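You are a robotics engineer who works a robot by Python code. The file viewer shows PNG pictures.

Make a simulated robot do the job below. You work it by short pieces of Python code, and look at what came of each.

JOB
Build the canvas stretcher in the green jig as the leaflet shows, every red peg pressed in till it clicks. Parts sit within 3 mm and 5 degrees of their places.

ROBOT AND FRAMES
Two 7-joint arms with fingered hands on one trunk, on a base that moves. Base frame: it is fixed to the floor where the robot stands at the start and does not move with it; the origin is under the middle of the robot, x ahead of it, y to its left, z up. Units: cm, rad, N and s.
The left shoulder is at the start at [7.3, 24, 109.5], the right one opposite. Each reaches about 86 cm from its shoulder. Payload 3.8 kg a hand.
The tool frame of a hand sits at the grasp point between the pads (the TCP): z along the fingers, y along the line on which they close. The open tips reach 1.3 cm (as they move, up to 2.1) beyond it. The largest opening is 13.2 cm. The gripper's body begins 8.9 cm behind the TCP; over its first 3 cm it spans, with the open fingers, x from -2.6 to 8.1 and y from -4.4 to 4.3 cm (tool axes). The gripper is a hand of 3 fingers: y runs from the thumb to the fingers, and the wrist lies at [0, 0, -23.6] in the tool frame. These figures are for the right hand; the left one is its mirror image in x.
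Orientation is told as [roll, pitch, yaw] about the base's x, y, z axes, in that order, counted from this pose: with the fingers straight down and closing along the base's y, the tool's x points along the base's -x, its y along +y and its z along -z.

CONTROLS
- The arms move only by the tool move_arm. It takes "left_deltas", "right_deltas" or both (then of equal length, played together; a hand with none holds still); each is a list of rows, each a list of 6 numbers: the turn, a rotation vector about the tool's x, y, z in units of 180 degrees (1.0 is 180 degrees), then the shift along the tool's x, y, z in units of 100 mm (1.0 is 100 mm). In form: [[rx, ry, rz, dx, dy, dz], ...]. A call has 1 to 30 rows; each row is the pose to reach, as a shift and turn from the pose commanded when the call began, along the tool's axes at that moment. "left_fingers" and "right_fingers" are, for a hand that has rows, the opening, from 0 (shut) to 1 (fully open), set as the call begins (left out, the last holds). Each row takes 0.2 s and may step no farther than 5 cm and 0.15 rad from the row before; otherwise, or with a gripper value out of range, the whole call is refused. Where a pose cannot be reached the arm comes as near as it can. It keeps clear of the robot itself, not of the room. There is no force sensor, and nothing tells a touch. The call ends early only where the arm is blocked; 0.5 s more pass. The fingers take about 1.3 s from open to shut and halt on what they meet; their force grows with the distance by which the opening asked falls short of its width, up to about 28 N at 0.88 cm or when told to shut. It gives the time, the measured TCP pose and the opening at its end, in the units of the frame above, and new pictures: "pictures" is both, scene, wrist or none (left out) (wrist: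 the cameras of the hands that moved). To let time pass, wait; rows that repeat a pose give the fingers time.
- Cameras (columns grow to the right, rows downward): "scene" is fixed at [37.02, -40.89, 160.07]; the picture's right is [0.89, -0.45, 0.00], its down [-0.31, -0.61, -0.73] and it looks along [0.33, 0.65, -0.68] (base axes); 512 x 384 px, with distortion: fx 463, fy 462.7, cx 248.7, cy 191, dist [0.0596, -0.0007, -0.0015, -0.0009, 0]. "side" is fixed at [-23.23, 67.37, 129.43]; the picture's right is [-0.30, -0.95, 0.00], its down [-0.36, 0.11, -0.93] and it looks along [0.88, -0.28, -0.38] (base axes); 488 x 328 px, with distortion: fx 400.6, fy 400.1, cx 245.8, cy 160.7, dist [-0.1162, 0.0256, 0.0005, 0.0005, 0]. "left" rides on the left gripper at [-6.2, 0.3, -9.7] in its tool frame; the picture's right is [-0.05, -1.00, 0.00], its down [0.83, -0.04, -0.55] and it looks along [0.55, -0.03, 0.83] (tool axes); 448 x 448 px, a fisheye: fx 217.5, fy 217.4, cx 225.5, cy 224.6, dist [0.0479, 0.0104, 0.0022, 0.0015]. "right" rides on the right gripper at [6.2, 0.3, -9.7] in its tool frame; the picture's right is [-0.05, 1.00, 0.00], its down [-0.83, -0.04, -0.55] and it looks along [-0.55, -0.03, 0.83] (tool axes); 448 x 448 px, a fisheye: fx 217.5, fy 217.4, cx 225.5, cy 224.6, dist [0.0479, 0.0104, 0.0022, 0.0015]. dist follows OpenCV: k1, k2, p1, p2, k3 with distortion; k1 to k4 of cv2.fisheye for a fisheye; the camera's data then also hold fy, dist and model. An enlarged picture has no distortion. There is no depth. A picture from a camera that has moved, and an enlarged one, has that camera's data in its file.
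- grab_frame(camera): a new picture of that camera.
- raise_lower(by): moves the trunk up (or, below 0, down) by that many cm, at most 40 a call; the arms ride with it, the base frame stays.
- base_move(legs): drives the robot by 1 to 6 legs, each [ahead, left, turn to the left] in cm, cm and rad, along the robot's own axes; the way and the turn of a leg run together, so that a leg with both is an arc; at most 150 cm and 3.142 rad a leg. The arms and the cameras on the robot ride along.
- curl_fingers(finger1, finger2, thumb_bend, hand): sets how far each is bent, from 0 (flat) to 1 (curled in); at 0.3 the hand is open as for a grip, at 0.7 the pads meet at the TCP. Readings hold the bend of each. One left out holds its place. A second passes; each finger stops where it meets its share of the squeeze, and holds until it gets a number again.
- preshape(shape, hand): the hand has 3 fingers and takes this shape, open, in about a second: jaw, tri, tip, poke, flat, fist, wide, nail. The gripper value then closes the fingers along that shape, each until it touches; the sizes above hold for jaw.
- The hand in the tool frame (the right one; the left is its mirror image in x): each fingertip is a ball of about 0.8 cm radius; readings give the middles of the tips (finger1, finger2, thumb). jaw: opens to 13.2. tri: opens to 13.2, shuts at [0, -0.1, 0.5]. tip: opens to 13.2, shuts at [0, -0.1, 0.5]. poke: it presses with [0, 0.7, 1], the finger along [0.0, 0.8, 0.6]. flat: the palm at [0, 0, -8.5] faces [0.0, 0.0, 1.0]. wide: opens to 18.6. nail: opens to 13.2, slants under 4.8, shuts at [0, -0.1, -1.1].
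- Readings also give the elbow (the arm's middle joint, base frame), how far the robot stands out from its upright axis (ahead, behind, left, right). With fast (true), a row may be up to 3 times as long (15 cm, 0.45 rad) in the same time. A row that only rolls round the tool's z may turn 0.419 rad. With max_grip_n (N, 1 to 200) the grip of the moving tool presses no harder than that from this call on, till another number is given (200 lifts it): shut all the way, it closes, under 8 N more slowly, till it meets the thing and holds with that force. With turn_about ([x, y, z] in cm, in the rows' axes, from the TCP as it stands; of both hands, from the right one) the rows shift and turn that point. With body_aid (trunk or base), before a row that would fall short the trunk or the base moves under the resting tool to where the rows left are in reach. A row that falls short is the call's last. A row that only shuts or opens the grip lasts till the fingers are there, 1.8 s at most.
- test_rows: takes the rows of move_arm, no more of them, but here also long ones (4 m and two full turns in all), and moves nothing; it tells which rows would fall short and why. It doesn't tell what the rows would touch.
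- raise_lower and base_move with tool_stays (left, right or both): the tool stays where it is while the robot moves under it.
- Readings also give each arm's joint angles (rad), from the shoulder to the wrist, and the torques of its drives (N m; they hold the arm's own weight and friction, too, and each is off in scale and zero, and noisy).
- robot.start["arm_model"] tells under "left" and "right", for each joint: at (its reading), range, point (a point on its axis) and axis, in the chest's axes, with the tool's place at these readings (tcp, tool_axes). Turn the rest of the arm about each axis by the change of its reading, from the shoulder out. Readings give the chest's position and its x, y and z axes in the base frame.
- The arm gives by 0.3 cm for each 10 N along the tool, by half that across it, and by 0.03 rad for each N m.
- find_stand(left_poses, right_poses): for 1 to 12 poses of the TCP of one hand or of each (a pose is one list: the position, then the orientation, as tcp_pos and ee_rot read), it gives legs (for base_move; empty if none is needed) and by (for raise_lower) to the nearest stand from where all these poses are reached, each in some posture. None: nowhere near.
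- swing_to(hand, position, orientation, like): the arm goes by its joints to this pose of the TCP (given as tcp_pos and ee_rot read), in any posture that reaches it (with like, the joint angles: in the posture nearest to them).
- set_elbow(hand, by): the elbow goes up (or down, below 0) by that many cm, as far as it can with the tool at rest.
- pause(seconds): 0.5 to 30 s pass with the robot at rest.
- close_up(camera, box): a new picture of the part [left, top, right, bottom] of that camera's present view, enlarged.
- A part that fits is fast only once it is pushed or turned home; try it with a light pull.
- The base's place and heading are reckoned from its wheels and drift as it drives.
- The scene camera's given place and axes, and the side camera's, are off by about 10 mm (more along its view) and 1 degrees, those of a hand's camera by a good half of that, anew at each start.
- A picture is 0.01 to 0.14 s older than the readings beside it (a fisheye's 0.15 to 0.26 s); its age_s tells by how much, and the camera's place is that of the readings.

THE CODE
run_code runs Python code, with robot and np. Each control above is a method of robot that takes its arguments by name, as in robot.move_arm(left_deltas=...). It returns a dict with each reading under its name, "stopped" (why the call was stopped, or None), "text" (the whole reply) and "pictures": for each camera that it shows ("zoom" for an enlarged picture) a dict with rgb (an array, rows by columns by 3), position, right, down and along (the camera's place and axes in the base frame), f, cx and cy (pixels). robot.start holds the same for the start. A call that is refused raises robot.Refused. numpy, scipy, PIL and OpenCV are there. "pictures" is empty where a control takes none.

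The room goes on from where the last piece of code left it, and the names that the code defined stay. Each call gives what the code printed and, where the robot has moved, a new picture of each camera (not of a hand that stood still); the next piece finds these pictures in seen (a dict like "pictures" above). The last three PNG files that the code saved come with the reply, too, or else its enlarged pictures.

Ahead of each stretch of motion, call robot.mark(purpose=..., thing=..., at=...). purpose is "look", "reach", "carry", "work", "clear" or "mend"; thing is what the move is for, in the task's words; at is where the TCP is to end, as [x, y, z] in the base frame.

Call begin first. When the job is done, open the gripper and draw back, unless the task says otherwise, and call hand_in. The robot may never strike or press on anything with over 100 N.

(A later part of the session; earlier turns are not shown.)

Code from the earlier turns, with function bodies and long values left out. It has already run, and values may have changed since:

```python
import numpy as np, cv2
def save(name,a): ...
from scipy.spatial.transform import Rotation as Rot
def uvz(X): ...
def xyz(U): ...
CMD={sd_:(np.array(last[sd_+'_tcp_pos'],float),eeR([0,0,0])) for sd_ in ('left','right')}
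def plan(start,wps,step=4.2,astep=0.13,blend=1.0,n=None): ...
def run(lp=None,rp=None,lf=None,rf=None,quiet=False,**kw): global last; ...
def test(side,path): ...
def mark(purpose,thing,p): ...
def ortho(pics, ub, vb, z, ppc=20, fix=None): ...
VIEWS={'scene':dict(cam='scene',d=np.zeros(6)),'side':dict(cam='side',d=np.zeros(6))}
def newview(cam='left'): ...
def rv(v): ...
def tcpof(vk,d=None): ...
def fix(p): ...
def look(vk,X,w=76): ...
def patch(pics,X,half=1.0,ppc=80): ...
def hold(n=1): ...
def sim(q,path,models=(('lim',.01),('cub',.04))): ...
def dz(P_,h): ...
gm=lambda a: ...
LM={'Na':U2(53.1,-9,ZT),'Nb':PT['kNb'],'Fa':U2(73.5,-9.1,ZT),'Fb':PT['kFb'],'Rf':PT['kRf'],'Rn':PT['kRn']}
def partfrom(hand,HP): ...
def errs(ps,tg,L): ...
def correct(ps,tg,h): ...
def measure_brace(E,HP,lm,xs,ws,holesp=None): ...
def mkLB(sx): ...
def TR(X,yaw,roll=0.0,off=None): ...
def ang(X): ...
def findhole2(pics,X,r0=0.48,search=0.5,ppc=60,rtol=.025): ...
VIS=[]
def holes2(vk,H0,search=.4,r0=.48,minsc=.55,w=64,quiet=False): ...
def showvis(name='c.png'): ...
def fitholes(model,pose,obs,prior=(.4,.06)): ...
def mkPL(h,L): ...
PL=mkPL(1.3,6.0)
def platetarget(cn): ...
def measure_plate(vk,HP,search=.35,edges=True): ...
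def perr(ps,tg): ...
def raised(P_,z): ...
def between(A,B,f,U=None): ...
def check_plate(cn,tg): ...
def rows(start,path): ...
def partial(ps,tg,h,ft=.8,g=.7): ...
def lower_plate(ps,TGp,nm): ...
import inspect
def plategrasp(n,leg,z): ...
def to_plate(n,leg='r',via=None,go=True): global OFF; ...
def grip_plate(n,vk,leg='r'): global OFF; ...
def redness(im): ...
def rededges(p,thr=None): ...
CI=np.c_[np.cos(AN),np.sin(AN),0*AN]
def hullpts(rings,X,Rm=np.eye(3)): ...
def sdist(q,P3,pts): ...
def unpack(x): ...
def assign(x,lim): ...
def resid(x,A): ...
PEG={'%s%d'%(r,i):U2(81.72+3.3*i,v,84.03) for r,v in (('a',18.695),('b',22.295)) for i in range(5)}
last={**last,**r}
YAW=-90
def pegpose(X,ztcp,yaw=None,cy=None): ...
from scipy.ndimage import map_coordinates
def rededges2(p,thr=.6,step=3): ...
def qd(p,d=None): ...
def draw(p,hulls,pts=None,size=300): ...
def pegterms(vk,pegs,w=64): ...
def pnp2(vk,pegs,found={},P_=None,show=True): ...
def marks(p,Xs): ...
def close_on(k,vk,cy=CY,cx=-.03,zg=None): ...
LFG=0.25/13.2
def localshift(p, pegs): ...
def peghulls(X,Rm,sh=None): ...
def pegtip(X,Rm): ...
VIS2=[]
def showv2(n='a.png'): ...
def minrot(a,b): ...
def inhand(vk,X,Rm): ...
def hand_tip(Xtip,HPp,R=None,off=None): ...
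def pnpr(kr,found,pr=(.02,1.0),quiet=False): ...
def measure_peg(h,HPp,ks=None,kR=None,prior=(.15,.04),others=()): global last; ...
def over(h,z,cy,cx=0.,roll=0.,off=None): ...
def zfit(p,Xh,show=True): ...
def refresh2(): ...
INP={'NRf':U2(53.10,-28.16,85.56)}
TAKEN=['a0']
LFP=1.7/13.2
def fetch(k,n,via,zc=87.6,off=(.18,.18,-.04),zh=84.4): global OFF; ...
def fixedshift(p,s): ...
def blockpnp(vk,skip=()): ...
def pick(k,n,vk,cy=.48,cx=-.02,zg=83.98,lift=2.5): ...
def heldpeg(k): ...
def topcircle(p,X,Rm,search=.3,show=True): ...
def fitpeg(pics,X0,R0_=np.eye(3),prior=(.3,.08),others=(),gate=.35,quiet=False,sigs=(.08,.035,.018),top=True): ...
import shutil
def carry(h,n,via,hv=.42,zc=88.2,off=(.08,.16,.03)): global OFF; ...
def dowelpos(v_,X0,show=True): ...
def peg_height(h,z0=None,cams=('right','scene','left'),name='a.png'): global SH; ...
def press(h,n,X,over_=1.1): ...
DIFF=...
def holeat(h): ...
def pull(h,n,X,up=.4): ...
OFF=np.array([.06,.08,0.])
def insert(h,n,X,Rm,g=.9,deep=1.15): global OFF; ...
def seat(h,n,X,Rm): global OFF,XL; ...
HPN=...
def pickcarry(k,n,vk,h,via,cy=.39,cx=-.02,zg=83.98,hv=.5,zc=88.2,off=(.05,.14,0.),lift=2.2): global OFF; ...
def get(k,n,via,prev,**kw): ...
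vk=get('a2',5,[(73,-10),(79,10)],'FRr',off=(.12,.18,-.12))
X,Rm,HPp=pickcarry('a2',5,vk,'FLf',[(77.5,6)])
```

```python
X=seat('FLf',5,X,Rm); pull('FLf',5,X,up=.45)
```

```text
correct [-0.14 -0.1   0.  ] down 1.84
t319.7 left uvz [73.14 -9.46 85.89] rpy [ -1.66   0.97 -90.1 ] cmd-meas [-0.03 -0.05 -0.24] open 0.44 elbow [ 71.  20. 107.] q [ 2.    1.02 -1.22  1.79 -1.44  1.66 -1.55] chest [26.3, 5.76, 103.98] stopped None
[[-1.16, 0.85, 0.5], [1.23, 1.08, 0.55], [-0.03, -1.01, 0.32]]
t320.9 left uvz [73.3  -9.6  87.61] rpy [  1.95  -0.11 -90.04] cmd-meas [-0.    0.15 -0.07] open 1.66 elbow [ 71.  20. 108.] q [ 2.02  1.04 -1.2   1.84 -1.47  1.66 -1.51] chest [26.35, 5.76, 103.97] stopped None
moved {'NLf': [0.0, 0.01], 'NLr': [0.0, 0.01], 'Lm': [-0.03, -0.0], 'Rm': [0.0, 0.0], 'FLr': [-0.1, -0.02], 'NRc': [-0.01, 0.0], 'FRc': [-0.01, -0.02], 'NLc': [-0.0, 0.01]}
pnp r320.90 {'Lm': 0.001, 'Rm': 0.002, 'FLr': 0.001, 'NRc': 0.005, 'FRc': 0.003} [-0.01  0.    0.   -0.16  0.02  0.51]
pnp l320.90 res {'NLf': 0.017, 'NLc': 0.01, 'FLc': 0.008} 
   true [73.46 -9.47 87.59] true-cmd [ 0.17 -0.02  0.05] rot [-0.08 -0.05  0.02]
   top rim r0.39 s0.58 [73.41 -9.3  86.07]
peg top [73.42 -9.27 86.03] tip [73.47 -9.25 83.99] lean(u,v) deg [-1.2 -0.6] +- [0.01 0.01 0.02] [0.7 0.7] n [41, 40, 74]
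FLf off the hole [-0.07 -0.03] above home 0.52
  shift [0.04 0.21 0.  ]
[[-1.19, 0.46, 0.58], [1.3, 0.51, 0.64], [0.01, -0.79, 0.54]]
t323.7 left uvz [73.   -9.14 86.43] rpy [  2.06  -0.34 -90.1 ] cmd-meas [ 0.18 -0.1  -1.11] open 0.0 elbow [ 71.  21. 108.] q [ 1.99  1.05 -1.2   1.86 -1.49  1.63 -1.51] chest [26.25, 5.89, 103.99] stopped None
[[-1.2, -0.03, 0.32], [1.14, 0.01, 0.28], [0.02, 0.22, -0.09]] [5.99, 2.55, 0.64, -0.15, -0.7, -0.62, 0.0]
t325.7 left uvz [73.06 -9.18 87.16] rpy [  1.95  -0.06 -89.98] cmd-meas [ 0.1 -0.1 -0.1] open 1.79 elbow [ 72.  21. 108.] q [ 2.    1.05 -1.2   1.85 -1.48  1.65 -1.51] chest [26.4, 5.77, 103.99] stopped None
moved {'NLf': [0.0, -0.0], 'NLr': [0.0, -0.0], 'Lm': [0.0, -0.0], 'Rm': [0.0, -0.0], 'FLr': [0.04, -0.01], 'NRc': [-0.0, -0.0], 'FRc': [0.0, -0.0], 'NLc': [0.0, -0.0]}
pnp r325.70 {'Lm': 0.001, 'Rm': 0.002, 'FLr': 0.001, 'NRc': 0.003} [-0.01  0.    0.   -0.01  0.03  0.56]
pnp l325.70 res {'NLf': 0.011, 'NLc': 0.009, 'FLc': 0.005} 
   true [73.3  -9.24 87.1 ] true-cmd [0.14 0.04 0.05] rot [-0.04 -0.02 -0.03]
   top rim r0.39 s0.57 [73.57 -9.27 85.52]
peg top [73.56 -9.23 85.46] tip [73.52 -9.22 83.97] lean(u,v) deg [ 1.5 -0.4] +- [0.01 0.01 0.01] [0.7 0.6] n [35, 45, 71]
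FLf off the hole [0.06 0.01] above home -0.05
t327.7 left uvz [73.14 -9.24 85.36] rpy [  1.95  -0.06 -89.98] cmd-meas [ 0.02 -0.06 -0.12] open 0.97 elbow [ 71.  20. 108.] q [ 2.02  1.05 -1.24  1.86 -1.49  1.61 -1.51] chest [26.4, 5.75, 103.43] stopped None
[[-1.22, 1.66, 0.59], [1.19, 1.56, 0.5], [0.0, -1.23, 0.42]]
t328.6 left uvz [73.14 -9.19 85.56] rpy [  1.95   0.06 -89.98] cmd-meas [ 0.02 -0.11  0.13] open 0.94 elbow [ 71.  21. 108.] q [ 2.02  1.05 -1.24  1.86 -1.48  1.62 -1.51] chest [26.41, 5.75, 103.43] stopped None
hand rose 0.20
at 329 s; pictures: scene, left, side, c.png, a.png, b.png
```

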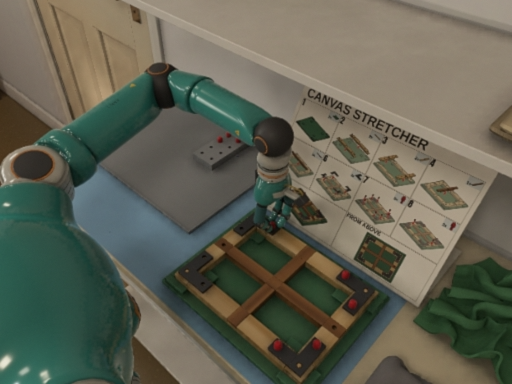

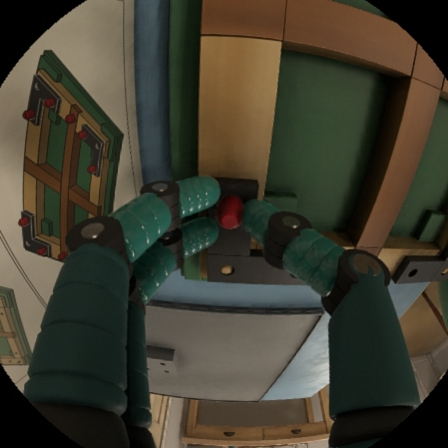

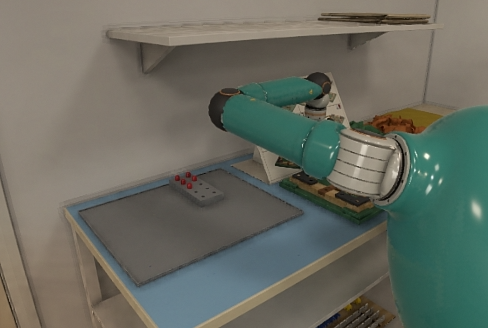

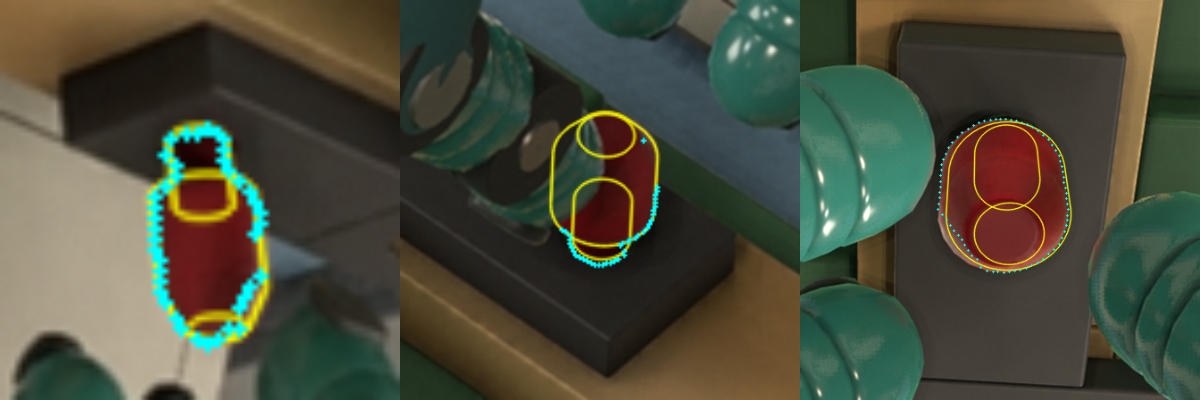

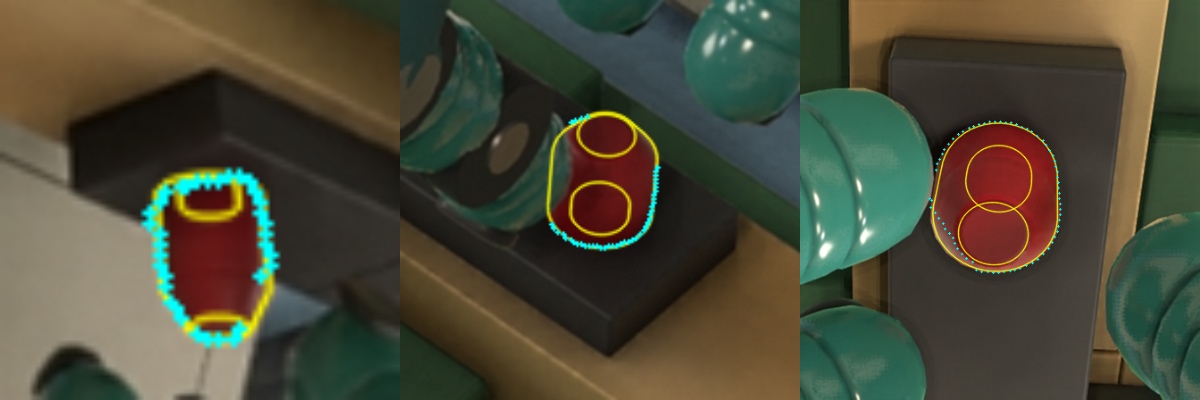

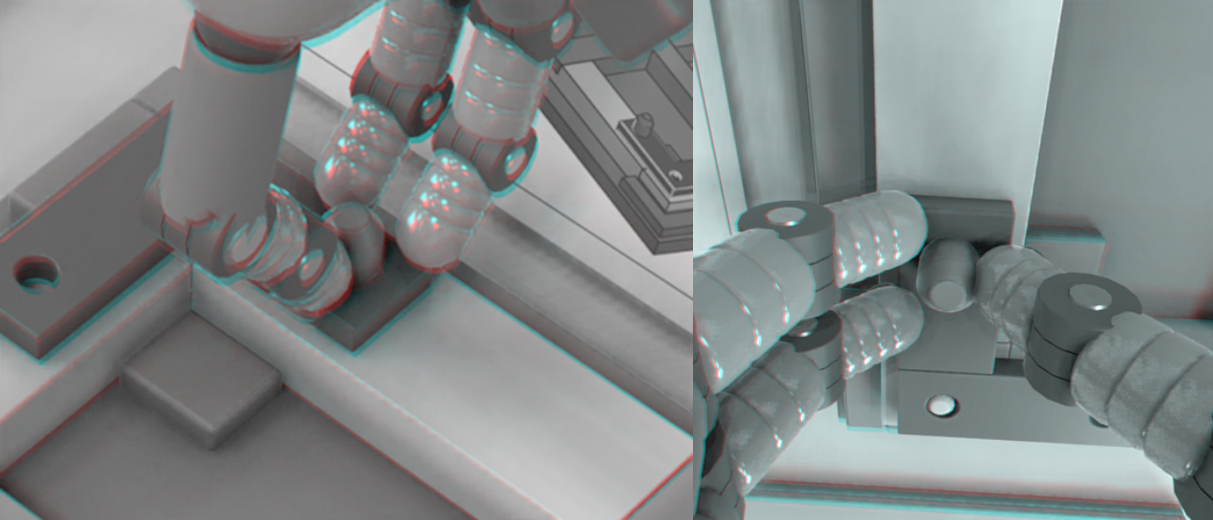

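```python
src=inspect.getsource(pull).replace("X[2]-.07","LM[h][2]+1.44"); exec(src)
vk=get('b2',6,[(77.5,7)],'FLf',off=(.15,.14,-.06))
def doweltop(v_,X0,show=True):
    p=look(v_,X0,50 if v_=='scene' else 76); im=patch([p],X0,.9,100); g=cv2.GaussianBlur(im[...,0].astype(np.float32),(0,0),1.2); best=None
    for a in np.arange(-16,17,1.):
        for b in np.arange(-16,17,1.):
            xs=89.5+a+CI[:,0]*np.array([[21],[28]]); ys=89.5+b+CI[:,1]*np.array([[21],[28]]); v=map_coordinates(g,[ys,xs],order=1); s=np.mean(np.sqrt(np.clip(v[0]-v[1],0,25)))+.01*v[0].min()
            if best is None or s>best[0]: best=(s,a,b)
    s,a,b=best; o=im.copy(); cv2.circle(o,(int(90+a),int(90+b)),25,(0,255,255),1); VIS2.append(cv2.resize(o,(300,300)))
    return uvz(X0)[0][:2]+[-b/100,-a/100]
DT={c:doweltop('scene',LM[c]) for c in ('NLc','FLc','NRc','FRc')}; showv2('b.png')
def barholes():
    o={}
    for a,b,hs in (('NLc','FLc',(('NLf',-5.5),('Lm',0),('FLr',5.5))),('NRc','FRc',(('NRr',-5.5),('Rm',0),('FRf',5.5)))):
        m=(DT[a]+DT[b])/2; e=DT[b]-DT[a]; L=np.linalg.norm(e); e/=L
        for h,s in hs: o[h]=m+s*e; print(h,'bar',o[h].round(2),'top part',uvz(LM[h])[0,:2].round(2),'diff',(o[h]-uvz(LM[h])[0,:2]).round(2),'L %.2f'%L)
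    return o
print(DT); BH=barholes()
```

```text
cub min dist 11.0 at row 2/15 elbow [ 71.  22. 109.] end elbow [ 62.  39. 109.] q [ 1.77  1.69 -1.25  1.57 -1.41  1.47 -2.45]
every row is in reach
left 15
t333.5 left uvz [87.76 22.17 84.49] rpy [  2.46   0.   -90.1 ] cmd-meas [ 0.12 -0.02 -0.04] open 1.68 elbow [ 62.  38. 109.] q [ 1.73  1.68 -1.22  1.58 -1.41  1.47 -2.45] chest [26.38, 5.77, 103.67] stopped None
moved {'NLf': [-0.0, 0.01], 'NLr': [0.0, -0.0], 'Lm': [-0.0, 0.01], 'Rm': [0.0, 0.01], 'FLr': [-0.03, 0.07], 'NRc': [0.0, 0.0], 'FRc': [0.0, 0.04], 'NLc': [-0.0, -0.0], 'FLc': [-0.08, 0.04]}
pnp r333.50 {'Lm': 0.005, 'Rm': 0.0, 'FLr': 0.004, 'NRc': 0.002} [-0.01  0.    0.   -0.    0.04  0.52]
peg top [73.49 -9.17 85.51] tip [73.49 -9.17 84.02] lean(u,v) deg [-0.  0.] +- [0.02 0.03 0.03] [1.  0.9] n [36, 70]
FLf off the hole [-0.01  0.07] above home -0.00
pnp l333.50 {'a3': (188, 0.014), 'a4': (168, 0.006), 'b2': (186, 0.009), 'b3': (64, 0.238), 'b4': (107, 0.01)} 
   true [87.92 22.25 84.38] true-cmd [ 0.05  0.1  -0.07] rot [-0.08 -0.01 -0.09] +- [0.   0.01 0.01]
peg in tool [0.04 0.38 0.37]
{'NLc': array([53.05, -4.44]), 'FLc': array([73.43, -4.47]), 'NRc': array([ 53.09, -32.86]), 'FRc': array([ 73.52, -32.92])}
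NLf bar [57.74 -4.44] top part [57.8  -4.37] diff [-0.05 -0.07] L 20.39
Lm bar [63.24 -4.45] top part [63.21 -4.49] diff [0.03 0.03] L 20.39
FLr bar [68.74 -4.46] top part [68.66 -4.53] diff [0.08 0.07] L 20.39
NRr bar [ 57.81 -32.88] top part [ 57.87 -32.85] diff [-0.07 -0.02] L 20.43
Rm bar [ 63.31 -32.89] top part [ 63.34 -32.92] diff [-0.04  0.02] L 20.43
FRf bar [ 68.81 -32.91] top part [ 68.84 -32.9 ] diff [-0.04 -0.01] L 20.43
at 334 s; pictures: scene, left, side, c.png, b.png
```

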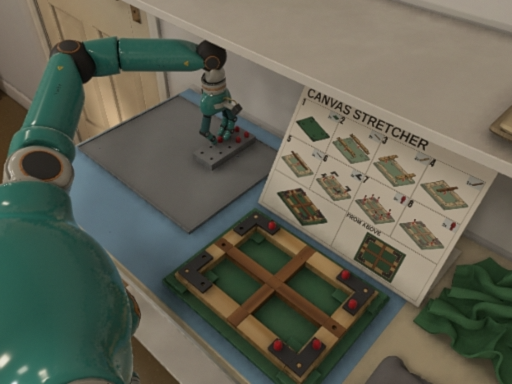

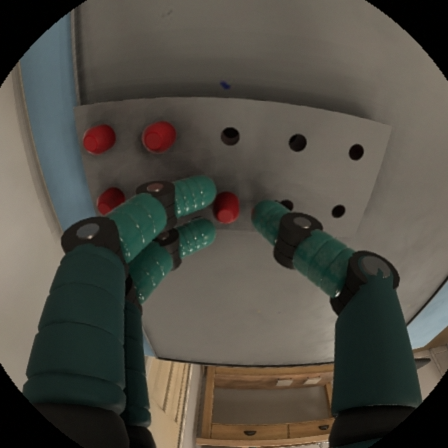

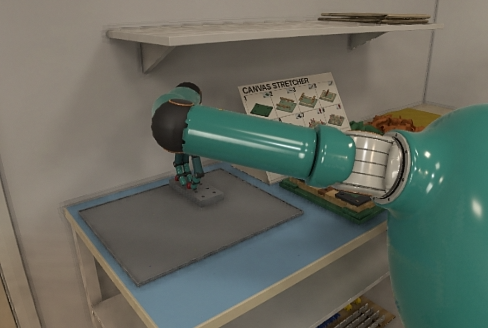

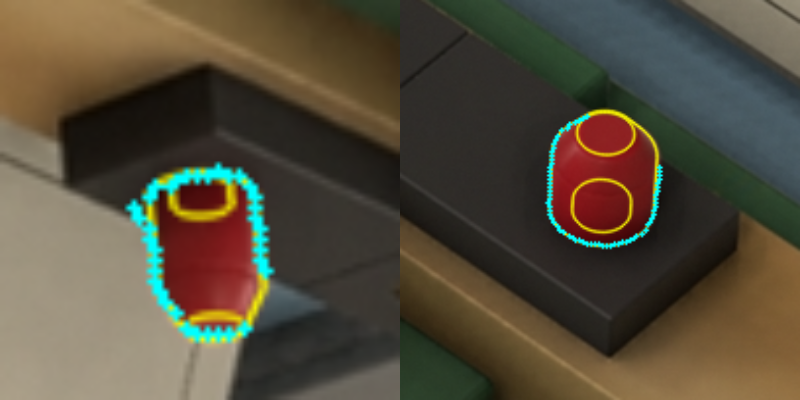

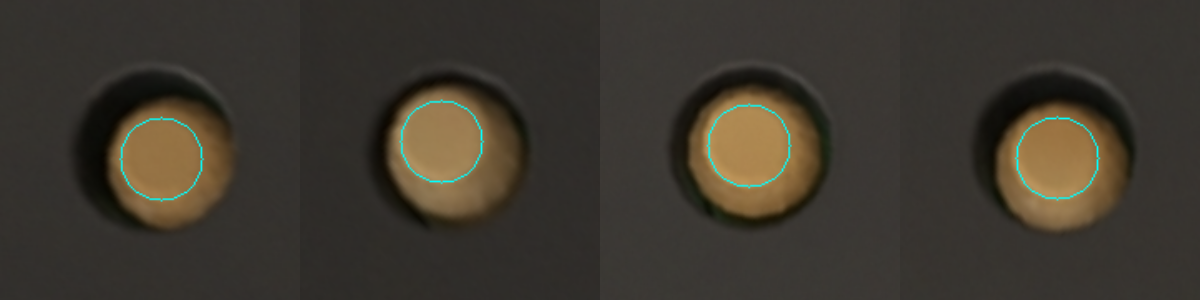

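```python
DIFF['FLr']=(.08,.07); DIFF['NLf']=(-.05,-.07); DIFF['Lm']=(.03,.03); DIFF['Rm']=(-.04,.02)
X,Rm,HPp=pickcarry('b2',6,vk,'FLr',[(77,9)],off=(.13,.18,.02))
```

```text
shift [ 0.01  0.06 -0.4 ]
   cub min dist 10.3 at row 9/17 elbow [ 65.  35. 110.] end elbow [ 70.  25. 109.] q [ 2.02  1.18 -1.2   2.1  -1.4   1.64 -1.39]
every row is in reach
left 17 [68.21 -4.68 87.45]
t335.4 left uvz [87.85 22.22 84.05] rpy [  2.35   0.11 -90.04] cmd-meas [ 0.03 -0.02 -0.  ] open 0.48 elbow [ 62.  39. 109.] q [ 1.73  1.68 -1.22  1.58 -1.41  1.46 -2.45] chest [26.37, 5.76, 103.67] stopped None
[[-1.18, 0.96, 0.49], [1.18, 1.01, 0.47], [0.05, -0.99, 0.41]]
t338.9 left uvz [68.28 -4.69 87.52] rpy [  1.15   0.8  -89.93] cmd-meas [-0.07  0.01 -0.07] open 0.47 elbow [ 70.  25. 109.] q [ 2.04  1.19 -1.2   2.1  -1.39  1.64 -1.39] chest [26.4, 5.7, 103.39] stopped None
[[-1.18, 0.96, 0.49], [1.18, 1.01, 0.47], [0.05, -0.99, 0.41]]
pnp l338.90 res {'NLf': 0.007, 'NLr': 0.004, 'Lm': 0.002, 'NLc': 0.008, 'FLc': 0.002} 
   true [68.34 -4.59 87.49] true-cmd [0.13 0.09 0.04] rot [-0.11  0.1   0.04]
pnp r338.90 {'Lm': 0.001, 'Rm': 0.002, 'NRc': 0.004} [-0.01  0.    0.    0.    0.02  0.56]
   top rim r0.39 s0.57 [68.7  -4.54 87.48]
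peg top [68.7  -4.55 87.49] tip [68.75 -4.62 84.61] lean(u,v) deg [-0.9  1.3] +- [0.01 0.02 0.02] [0.5 0.4] n [30, 44, 53]
tip-hole [ 0.06 -0.11  0.53] above home 2.01 in hand [0.04 0.36 0.01] [-0.07  0.34  2.89]
at 339 s; pictures: scene, left, side, a.png
```

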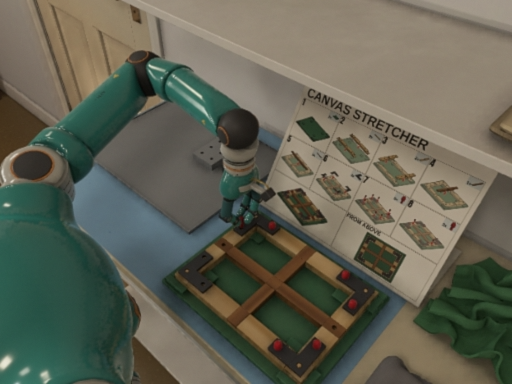

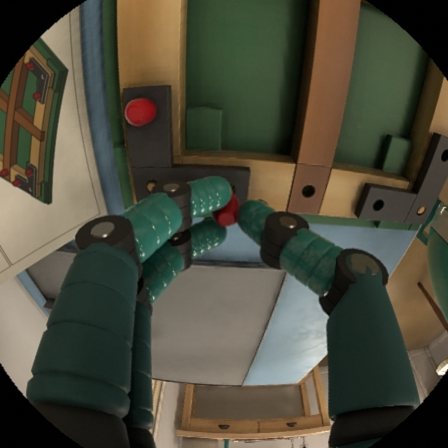

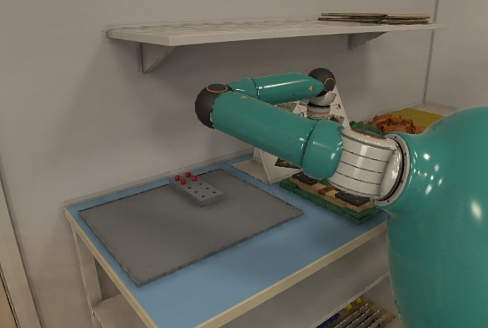

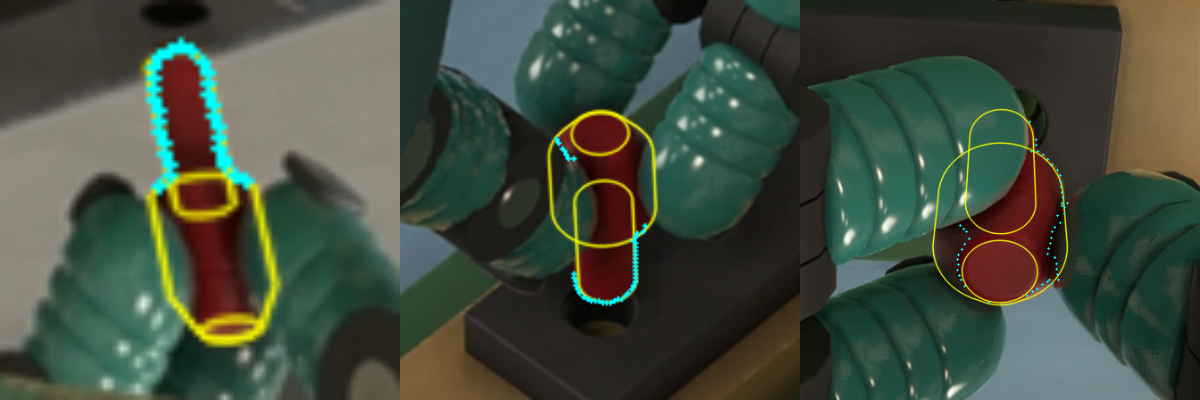

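```python
X=seat('FLr',6,X,Rm); pull('FLr',6,X,up=.45)
```

```text
correct [-0.05  0.1   0.  ] down 1.84
t340.7 left uvz [68.2  -4.62 85.93] rpy [  1.15   1.78 -89.98] cmd-meas [ 0.   -0.01 -0.31] open 0.55 elbow [ 70.  24. 108.] q [ 2.01  1.17 -1.22  2.1  -1.42  1.63 -1.38] chest [26.36, 5.69, 103.4] stopped None
[[-1.2, 0.95, 0.51], [1.18, 1.01, 0.47], [-0.02, -0.99, 0.33]]
t341.8 left uvz [68.39 -4.53 87.62] rpy [  2.12   0.11 -89.98] cmd-meas [ 0.12 -0.06 -0.08] open 1.92 elbow [ 70.  25. 109.] q [ 2.02  1.2  -1.19  2.12 -1.41  1.63 -1.39] chest [26.4, 5.69, 103.39] stopped None
moved {'NLf': [-0.01, 0.01], 'NLr': [-0.01, 0.01], 'Lm': [-0.0, -0.0], 'Rm': [0.0, -0.0], 'NRc': [-0.0, -0.0], 'FRc': [-0.0, -0.0], 'NLc': [-0.01, 0.0]}
pnp r341.80 {'Lm': 0.001, 'Rm': 0.003, 'NRc': 0.004} [-0.01  0.    0.   -0.02  0.04  0.57]
pnp l341.80 res {'NLf': 0.007, 'NLr': 0.004, 'Lm': 0.001, 'NLc': 0.004} 
   true [68.56 -4.51 87.46] true-cmd [ 0.05  0.09 -0.07] rot [ 0.1  -0.18  0.01]
   top rim r0.40 s0.58 [68.74 -4.53 86.07]
peg top [68.73 -4.52 86.02] tip [68.69 -4.53 83.99] lean(u,v) deg [1.1 0.5] +- [0.01 0.01 0.01] [0.6 0.5] n [43, 61, 76]
FLr off the hole [ 0.04 -0.01] above home 0.52
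  shift [ 0.2 -0.   0. ]
[[-1.18, 0.54, 0.47], [1.23, 0.73, 0.49], [0.02, -0.78, 0.39]]
t344.4 left uvz [68.3  -4.54 86.3 ] rpy [  2.52  -0.11 -90.1 ] cmd-meas [ 0.26 -0.06 -0.98] open 0.02 elbow [ 70.  25. 108.] q [ 2.    1.2  -1.19  2.13 -1.44  1.61 -1.38] chest [26.31, 5.73, 103.43] stopped None
[[-1.23, -0.09, 0.29], [1.14, 0.03, 0.24], [-0.05, 0.15, -0.25]] [4.48, 1.77, 0.29, -0.15, -0.72, -0.44, 0.0]
t346.1 left uvz [68.43 -4.48 87.06] rpy [  2.18   0.17 -90.04] cmd-meas [-0.07 -0.06 -0.  ] open 1.47 elbow [ 71.  25. 109.] q [ 2.01  1.2  -1.18  2.12 -1.42  1.63 -1.38] chest [26.38, 5.83, 103.46] stopped None
moved {'NLf': [0.04, -0.0], 'NLr': [0.05, -0.02], 'Lm': [0.03, 0.0], 'Rm': [-0.01, -0.0], 'NRc': [0.0, 0.0], 'FRc': [-0.0, -0.01], 'NLc': [0.04, -0.02]}
pnp r346.10 {'Lm': 0.004, 'Rm': 0.007, 'NRc': 0.004, 'FRc': 0.007} [-0.01  0.    0.   -0.11  0.05  0.43]
pnp l346.10 res {'NLf': 0.01, 'Lm': 0.008, 'NLc': 0.004} 
   true [68.42 -4.49 87.09] true-cmd [0.06 0.05 0.04] rot [ 0.12 -0.13  0.03]
   top rim r0.37 s0.56 [68.71 -4.39 85.52]
peg top [68.73 -4.47 85.6 ] tip [68.79 -4.54 84.12] lean(u,v) deg [-2.4  2.9] +- [0.01 0.02 0.01] [0.7 0.6] n [38, 61, 49]
FLr off the hole [0.04 0.04] above home 0.10
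t348.3 left uvz [68.35 -4.5  85.44] rpy [  2.29   0.06 -90.04] cmd-meas [ 0.03 -0.04 -0.07] open 0.6 elbow [ 70.  25. 108.] q [ 1.97  1.19 -1.21  2.14 -1.46  1.59 -1.38] chest [26.37, 5.84, 103.96] stopped None
[[-1.17, 1.01, 0.5], [1.23, 1.03, 0.54], [-0.03, -1.02, 0.43]]
t349.0 left uvz [68.31 -4.39 85.85] rpy [  2.18   0.17 -90.04] cmd-meas [ 0.06 -0.15 -0.03] open 0.59 elbow [ 70.  25. 108.] q [ 1.98  1.19 -1.21  2.13 -1.45  1.6  -1.38] chest [26.38, 5.84, 103.96] stopped None
hand rose 0.41
at 350 s; pictures: scene, left, side, c.png, a.png, b.png
```

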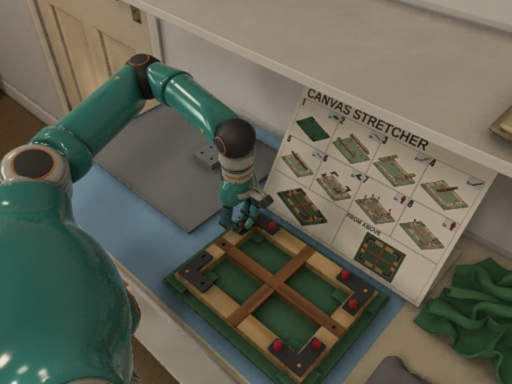

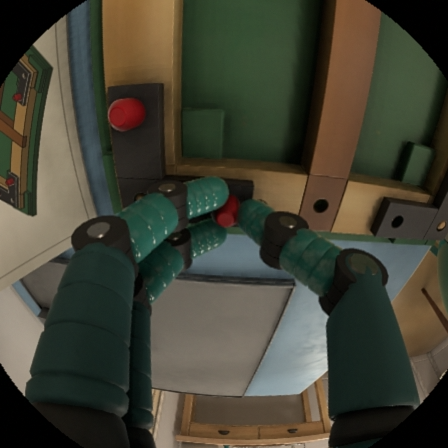

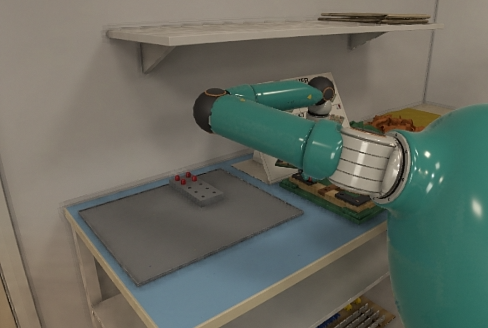

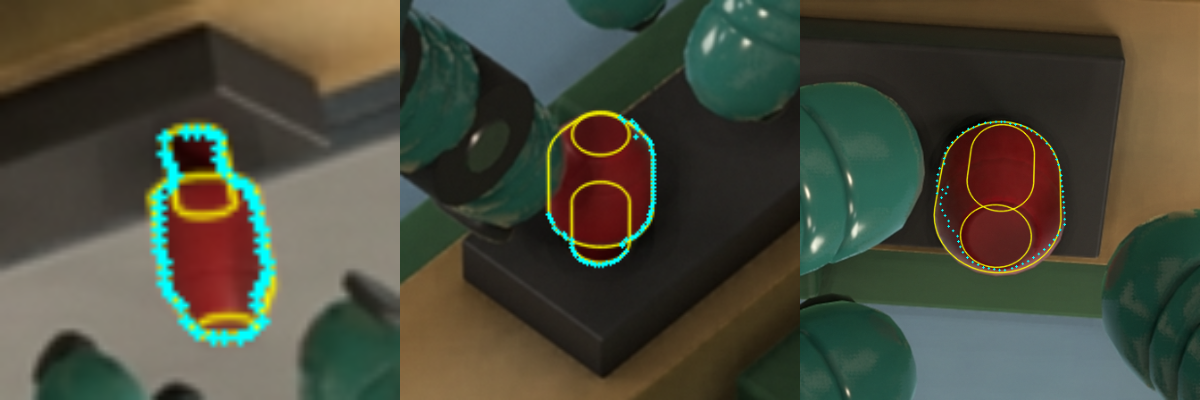

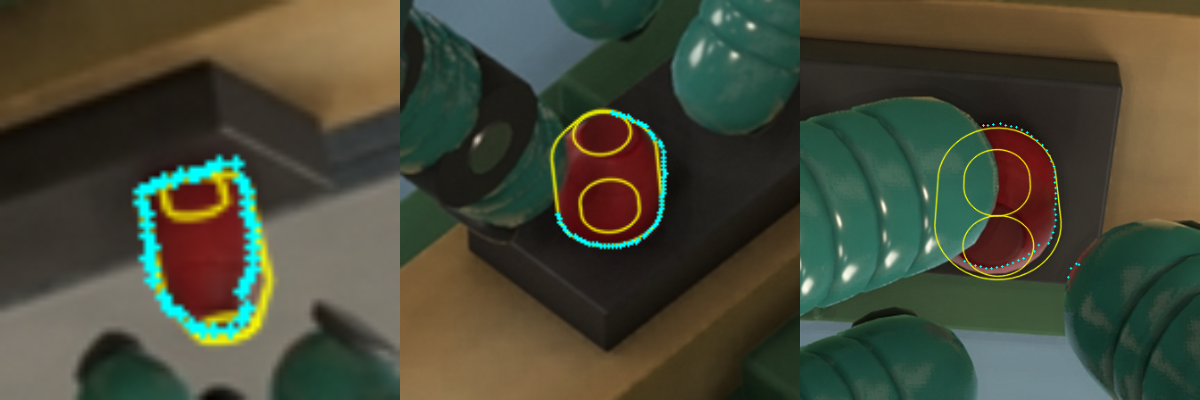

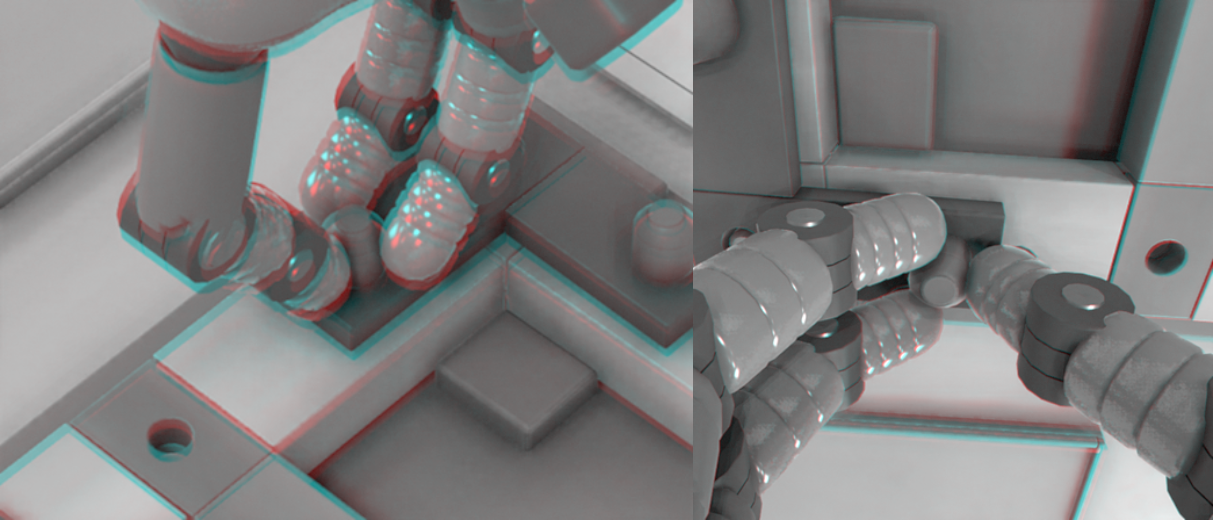

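```python
vk=get('a3',7,[(78,7)],'FLr',off=(.1,.1,-.06))
DT={c:doweltop('scene',LM[c]) for c in ('NLc','FLc','NRc','FRc')}; showv2('b.png'); print(DT); BH=barholes()
e=DT['NRc']-DT['NLc']; e/=np.linalg.norm(e); print('NLr by dowels',(DT['NLc']+DT['NRc'])/2-9.5*e,uvz(LM['NLr'])[0])
```

```text
cub min dist 11.2 at row 3/14 elbow [ 68.  30. 110.] end elbow [ 65.  35. 108.] q [ 1.8   1.53 -1.24  1.42 -1.45  1.51 -2.45]
every row is in reach
left 14
t353.8 left uvz [91.29 18.78 84.31] rpy [  2.58   0.06 -90.1 ] cmd-meas [-0.07 -0.19  0.14] open 1.78 elbow [ 65.  35. 108.] q [ 1.76  1.52 -1.18  1.41 -1.47  1.53 -2.46] chest [26.38, 5.84, 103.93] stopped None
moved {'NLf': [-0.01, 0.04], 'NLr': [0.01, 0.02], 'Lm': [0.02, 0.01], 'Rm': [0.01, 0.01], 'NRc': [0.0, 0.01], 'FRc': [0.01, 0.04], 'NLc': [-0.01, 0.03]}
pnp r353.80 {'Lm': 0.001, 'Rm': 0.004, 'NRc': 0.006} [-0.01  0.    0.   -0.15  0.05  0.59]
peg top [68.84 -4.42 85.45] tip [68.84 -4.41 83.96] lean(u,v) deg [-0.3 -0.2] +- [0.02 0.03 0.02] [1.1 0.8] n [39, 75]
FLr off the hole [0.15 0.09] above home -0.05
pnp l353.80 {'a3': (198, 0.005), 'b3': (174, 0.008), 'b4': (31, 0.012)} 
   true [91.44 18.77 84.31] true-cmd [ 0.22  0.18 -0.14] rot [ 0.04 -0.06 -0.08] +- [0.01 0.01 0.02]
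peg in tool [-0.08  0.17  0.28]
{'NLc': array([53.04, -4.44]), 'FLc': array([73.45, -4.45]), 'NRc': array([ 53.1 , -32.87]), 'FRc': array([ 73.52, -32.89])}
NLf bar [57.75 -4.44] top part [57.81 -4.33] diff [-0.06 -0.11] L 20.41
Lm bar [63.25 -4.44] top part [63.27 -4.47] diff [-0.02  0.03] L 20.41
FLr bar [68.75 -4.44] top part [68.66 -4.53] diff [0.09 0.08] L 20.41
NRr bar [ 57.81 -32.87] top part [ 57.87 -32.85] diff [-0.07 -0.02] L 20.42
Rm bar [ 63.31 -32.88] top part [ 63.34 -32.9 ] diff [-0.03  0.03] L 20.42
FRf bar [ 68.81 -32.88] top part [ 68.84 -32.9 ] diff [-0.04  0.01] L 20.42
NLr by dowels [53.05 -9.15] [53.13 -9.07 84.08]
at 354 s; pictures: scene, left, side, c.png, b.png
```

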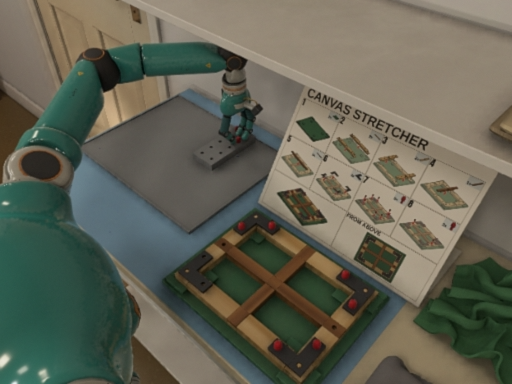

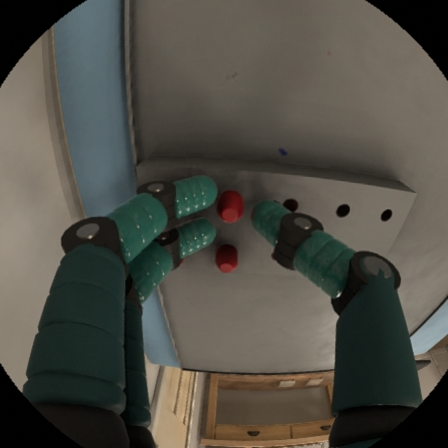

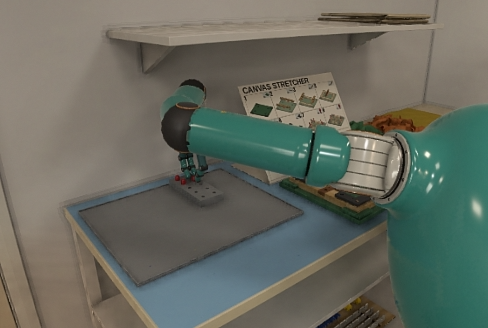

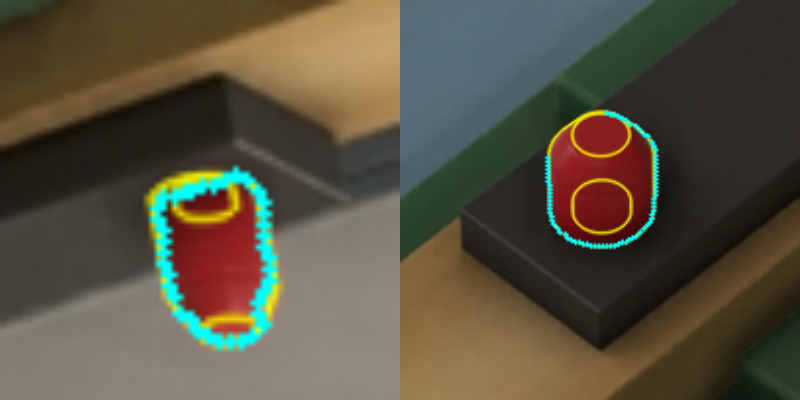

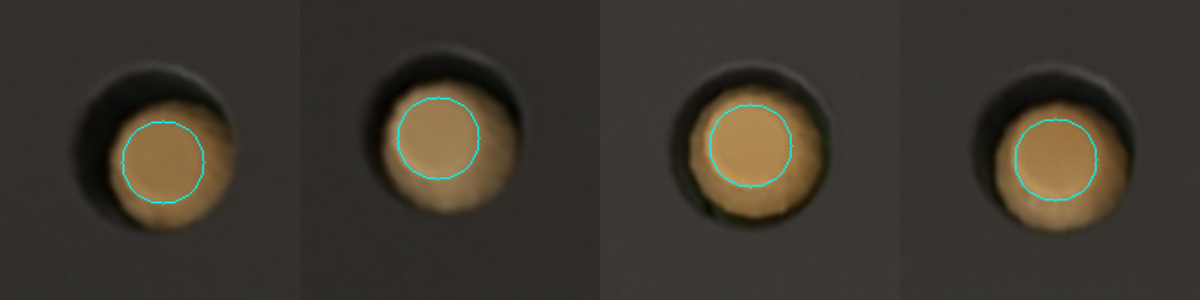

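```python
DIFF['NLr']=(-.06,-.08); DIFF['NLf']=(-.06,-.10)
X,Rm,HPp=pickcarry('a3',7,vk,'NLr',[(76,11),(60,0)],off=(.1,.14,.02))
```

```text
shift [-0.21 -0.06 -0.33]
   cub min dist 10.3 at row 9/20 elbow [ 63.  37. 111.] end elbow [ 71.  13. 111.] q [ 2.17  0.85 -1.22  2.35 -1.34  1.58 -0.78]
every row is in reach
left 20 [52.66 -9.24 87.45]
t356.0 left uvz [91.24 18.64 84.05] rpy [  2.58  -0.06 -89.98] cmd-meas [-0.19 -0.09  0.07] open 0.49 elbow [ 65.  35. 108.] q [ 1.75  1.52 -1.18  1.42 -1.47  1.52 -2.45] chest [26.38, 5.84, 103.93] stopped None
[[-1.2, 0.9, 0.56], [1.21, 0.91, 0.55], [0.03, -1.08, 0.46]]
t360.1 left uvz [52.71 -9.05 87.63] rpy [  1.49   0.86 -90.21] cmd-meas [-0.05 -0.19 -0.18] open 0.49 elbow [ 71.  14. 111.] q [ 2.18  0.86 -1.21  2.36 -1.32  1.59 -0.79] chest [26.35, 5.78, 103.55] stopped None
[[-1.2, 0.9, 0.56], [1.21, 0.91, 0.55], [0.03, -1.08, 0.46]]
pnp l360.10 res {'FLc': 0.002} 
   true [52.75 -9.05 87.61] true-cmd [0.09 0.19 0.16] rot [-0.07 -0.12 -0.11]
pnp r360.10 {'Lm': 0.001, 'Rm': 0.006, 'NRc': 0.003, 'FRc': 0.007} [-0.01  0.    0.   -0.19 -0.01  0.64]
   top rim r0.39 s0.58 [52.94 -9.03 87.6 ]
peg top [52.94 -9.03 87.6 ] tip [53.19 -9.12 84.73] lean(u,v) deg [-4.9  1.7] +- [0.02 0.03 0.06] [0.4 0.7] n [0, 46, 52]
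tip-hole [ 0.08 -0.02  0.65] above home 2.12 in hand [0.01 0.19 0.02] [-0.11  0.36  2.89]
at 360 s; pictures: scene, left, side, a.png
```

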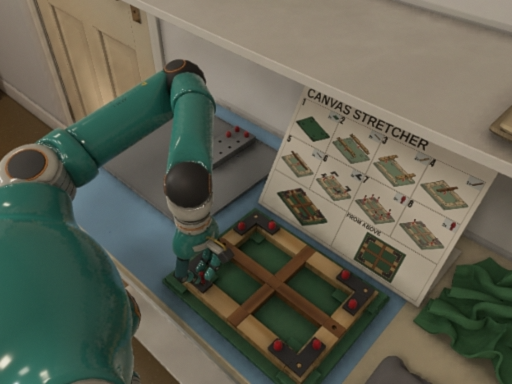

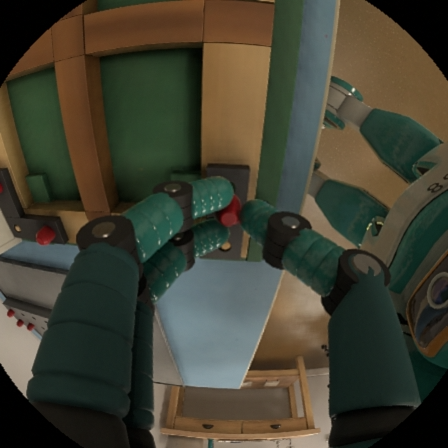

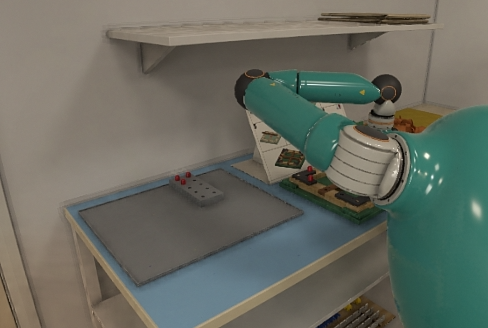

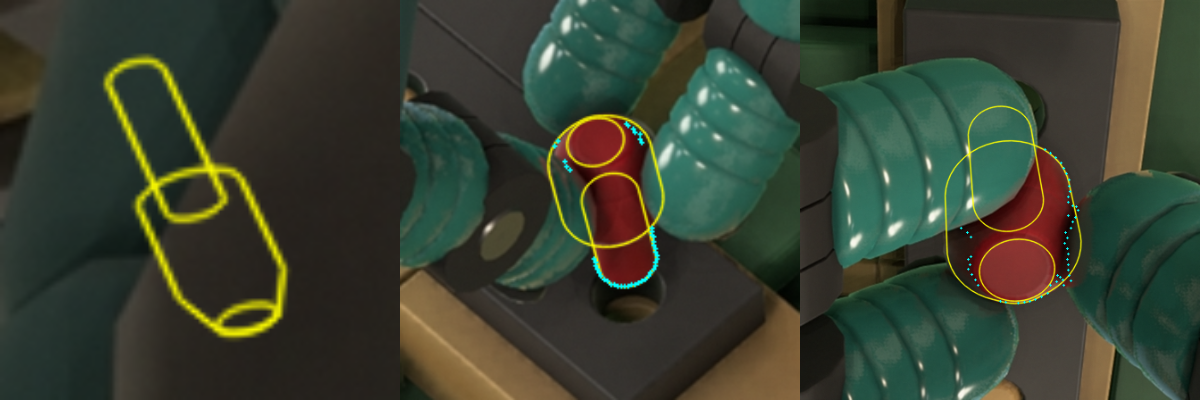

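```python
print(PL)
vk=newview(); VIS.clear(); fl=holes2(vk,{k:LM[k] for k in ['NLr','NLc','FLc','NLf','Lm']},.3,.47,.3); showvis()
c=uvz(LM['NLr'])[0]; pics=[look(vk,LM['NLr']+xyz([0,dv,0])[0],w=110) for dv in (-2,2,5)]
a=ortho(pics,(50.5,56),(-11.5,-2),84.08,100,fix); a=np.clip((a/255.)**.6*290,0,255).astype(np.uint8)
cc=uvz(LM['NLc'])[0]
P2=lambda u,v:(int(round((-2-v)*100)),int(round((56-u)*100)))
for du in (-1.3,1.3): cv2.line(a,P2(c[0]+du,c[1]-1.3),P2(cc[0]+du,cc[1]+1.3),(0,255,255),1)
cv2.line(a,P2(c[0]-1.3,c[1]-1.3),P2(c[0]+1.3,c[1]-1.3),(0,255,255),1); cv2.line(a,P2(cc[0]-1.3,cc[1]+1.3),P2(cc[0]+1.3,cc[1]+1.3),(0,255,255),1); save('b.png',a)
```

```text
[{'A': array([-1.3,  1.3,  0. ]), 'B': array([0.52, 1.3 , 0.  ]), 'out': array([0., 1., 0.]), 'mode': 'step'}, {'A': array([0.52, 1.3 , 0.  ]), 'B': array([2.35, 1.3 , 0.  ]), 'out': array([0., 1., 0.]), 'mode': 'step'}, {'A': array([2.35, 1.3 , 0.  ]), 'B': array([4.17, 1.3 , 0.  ]), 'out': array([0., 1., 0.]), 'mode': 'step'}, {'A': array([4.17, 1.3 , 0.  ]), 'B': array([6. , 1.3, 0. ]), 'out': array([0., 1., 0.]), 'mode': 'step'}, {'A': array([-1.3, -6. ,  0. ]), 'B': array([-1.3 , -4.17,  0.  ]), 'out': array([-1.,  0.,  0.]), 'mode': 'step'}, {'A': array([-1.3 , -4.17,  0.  ]), 'B': array([-1.3 , -2.35,  0.  ]), 'out': array([-1.,  0.,  0.]), 'mode': 'step'}, {'A': array([-1.3 , -2.35,  0.  ]), 'B': array([-1.3 , -0.53,  0.  ]), 'out': array([-1.,  0.,  0.]), 'mode': 'step'}, {'A': array([-1.3 , -0.53,  0.  ]), 'B': array([-1.3,  1.3,  0. ]), 'out': array([-1.,  0.,  0.]), 'mode': 'step'}, {'A': array([ 6. , -1.3,  0. ]), 'B': array([6., 0., 0.]), 'out': array([1., 0., 0.]), 'mode': 'step'}, {'A': array([6., 0., 0.]), 'B': array([6. , 1.3, 0. ]), 'out': array([1., 0., 0.]), 'mode': 'step'}, {'A': array([-1.3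, -6. ,  0. ]), 'B': array([ 0., -6.,  0.]), 'out': array([ 0., -1.,  0.]), 'mode': 'step'}, {'A': array([ 0., -6.,  0.]), 'B': array([ 1.3, -6. ,  0. ]), 'out': array([ 0., -1.,  0.]), 'mode': 'step'}, {'A': array([ 1.3, -1.3,  0. ]), 'B': array([ 2.87, -1.3 ,  0.  ]), 'out': array([ 0., -1.,  0.]), 'mode': 'step'}, {'A': array([ 2.87, -1.3 ,  0.  ]), 'B': array([ 4.43, -1.3 ,  0.  ]), 'out': array([ 0., -1.,  0.]), 'mode': 'step'}, {'A': array([ 4.43, -1.3 ,  0.  ]), 'B': array([ 6. , -1.3,  0. ]), 'out': array([ 0., -1.,  0.]), 'mode': 'step'}, {'A': array([ 1.3, -6. ,  0. ]), 'B': array([ 1.3 , -4.43,  0.  ]), 'out': array([1., 0., 0.]), 'mode': 'step'}, {'A': array([ 1.3 , -4.43,  0.  ]), 'B': array([ 1.3 , -2.87,  0.  ]), 'out': array([1., 0., 0.]), 'mode': 'step'}, {'A': array([ 1.3 , -2.87,  0.  ]), 'B': array([ 1.3, -1.3,  0. ]), 'out': array([1., 0., 0.]), 'mode': 'step'}]
l360.10 NLr [53.08 -9.05 84.08] d [-0.05  0.02] r0.487 e0.006 s0.37 
l360.10 NLc [53.05 -4.33 84.08] d [-0.06  0.03] r0.474 e0.006 s0.58 
l360.10 FLc [73.38 -4.52 84.08] d [-0.  0.] r0.465 e0.008 s0.74 
l360.10 NLf [57.47 -4.31 84.08] d [-0.34  0.02] r0.440 e0.014 s0.23 BAD
l360.10 Lm [63.33 -4.43 83.28] d [0.06 0.05] r0.431 e0.014 s0.20 BAD
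at 360 s; pictures: c.png, b.png
```

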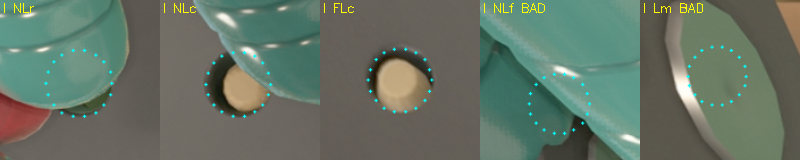

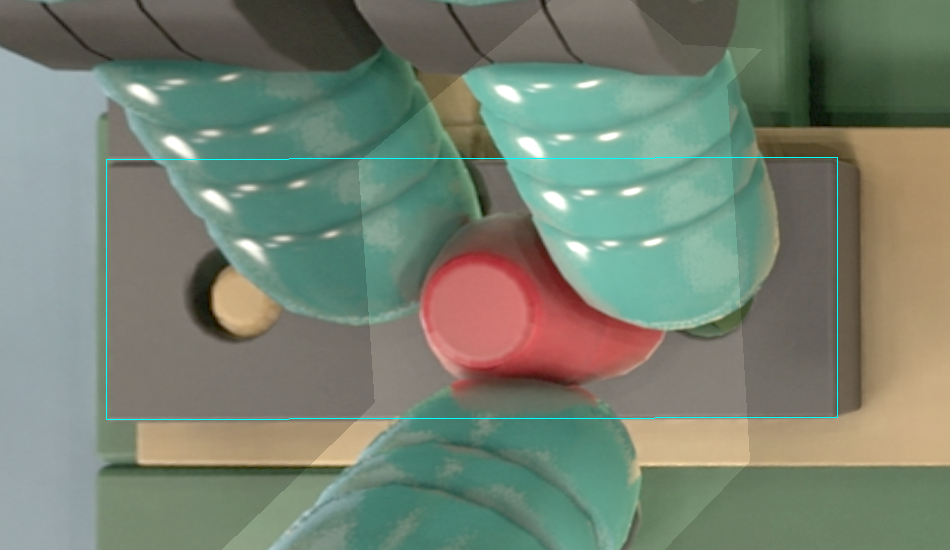

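```python
src=inspect.getsource(insert)
src=src.replace("run([dz(A_,-x) for x in hs])","dr=.4*xyz([*DIFF[h],0])[0]; run([(dz(A_,-x)[0]+dr*np.clip((x-hv-.2)/.5,0,1),A_[1]) for x in hs])"); exec(src)
holes2_=holes2
def holes2(vk,H0,search=.4,r0=.48,minsc=.55,w=64,quiet=False):
    out=holes2_(vk,H0,search,r0,minsc,w,quiet)
    if VIEWS[vk]['cam']=='left' and len(out)<3 and minsc==.66: out={**holes2_(vk,{k:X for k,X in H0.items() if k.endswith('c') and k not in out},.3,r0,.5,w,True),**out}
    return out
X=seat('NLr',7,X,Rm); pull('NLr',7,X,up=.45)
```

```text
correct [-0.07  0.02  0.  ] down 1.84
t362.0 left uvz [52.74 -9.22 86.03] rpy [ -2.23   1.89 -90.27] cmd-meas [ 0.02 -0.1  -0.4 ] open 0.39 elbow [ 71.  14. 109.] q [ 2.12  0.86 -1.22  2.32 -1.33  1.57 -0.84] chest [26.33, 5.78, 103.55] stopped None
[[-1.2, 0.9, 0.56], [1.21, 0.91, 0.55], [0.05, -1.08, 0.3]]
t363.1 left uvz [53.08 -9.23 87.62] rpy [  1.89  -0.06 -90.16] cmd-meas [-0.11 -0.06 -0.08] open 1.67 elbow [ 71.  14. 110.] q [ 2.17  0.87 -1.2   2.36 -1.34  1.59 -0.79] chest [26.35, 5.79, 103.55] stopped None
moved {'Rm': [0.0, -0.0], 'NRc': [-0.0, -0.0], 'FRc': [-0.0, -0.0]}
pnp r363.10 {'Lm': 0.001, 'Rm': 0.004, 'NRc': 0.007} [-0.01  0.    0.   -0.16  0.02  0.59]
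pnp l363.10 res {'NLc': 0.002} 
   true [53.02 -9.19 87.56] true-cmd [0.05 0.1  0.02] rot [-0.04  0.08 -0.09]
   top rim r0.39 s0.58 [53.07 -9.08 86.07]
peg top [53.08 -9.15 86.16] tip [53.13 -9.22 84.12] lean(u,v) deg [-1.5  2. ] +- [0.01 0.02 0.03] [0.6 0.6] n [0, 72, 79]
NLr off the hole [-0.03 -0.05] above home 0.65
Traceback (most recent call last):
  File "code177", line 8, in <module>
    X=seat('NLr',7,X,Rm); pull('NLr',7,X,up=.45)
  File "code168", line 17, in seat
    if up>.64 or np.linalg.norm((X-holeat(h))[:2])>.25: raise RuntimeError('not in')
                                                        ^^^^^^^^^^^^^^^^^^^^^^^^^^^^
RuntimeError: not in
at 363 s; pictures: scene, left, side, a.png, c.png
```

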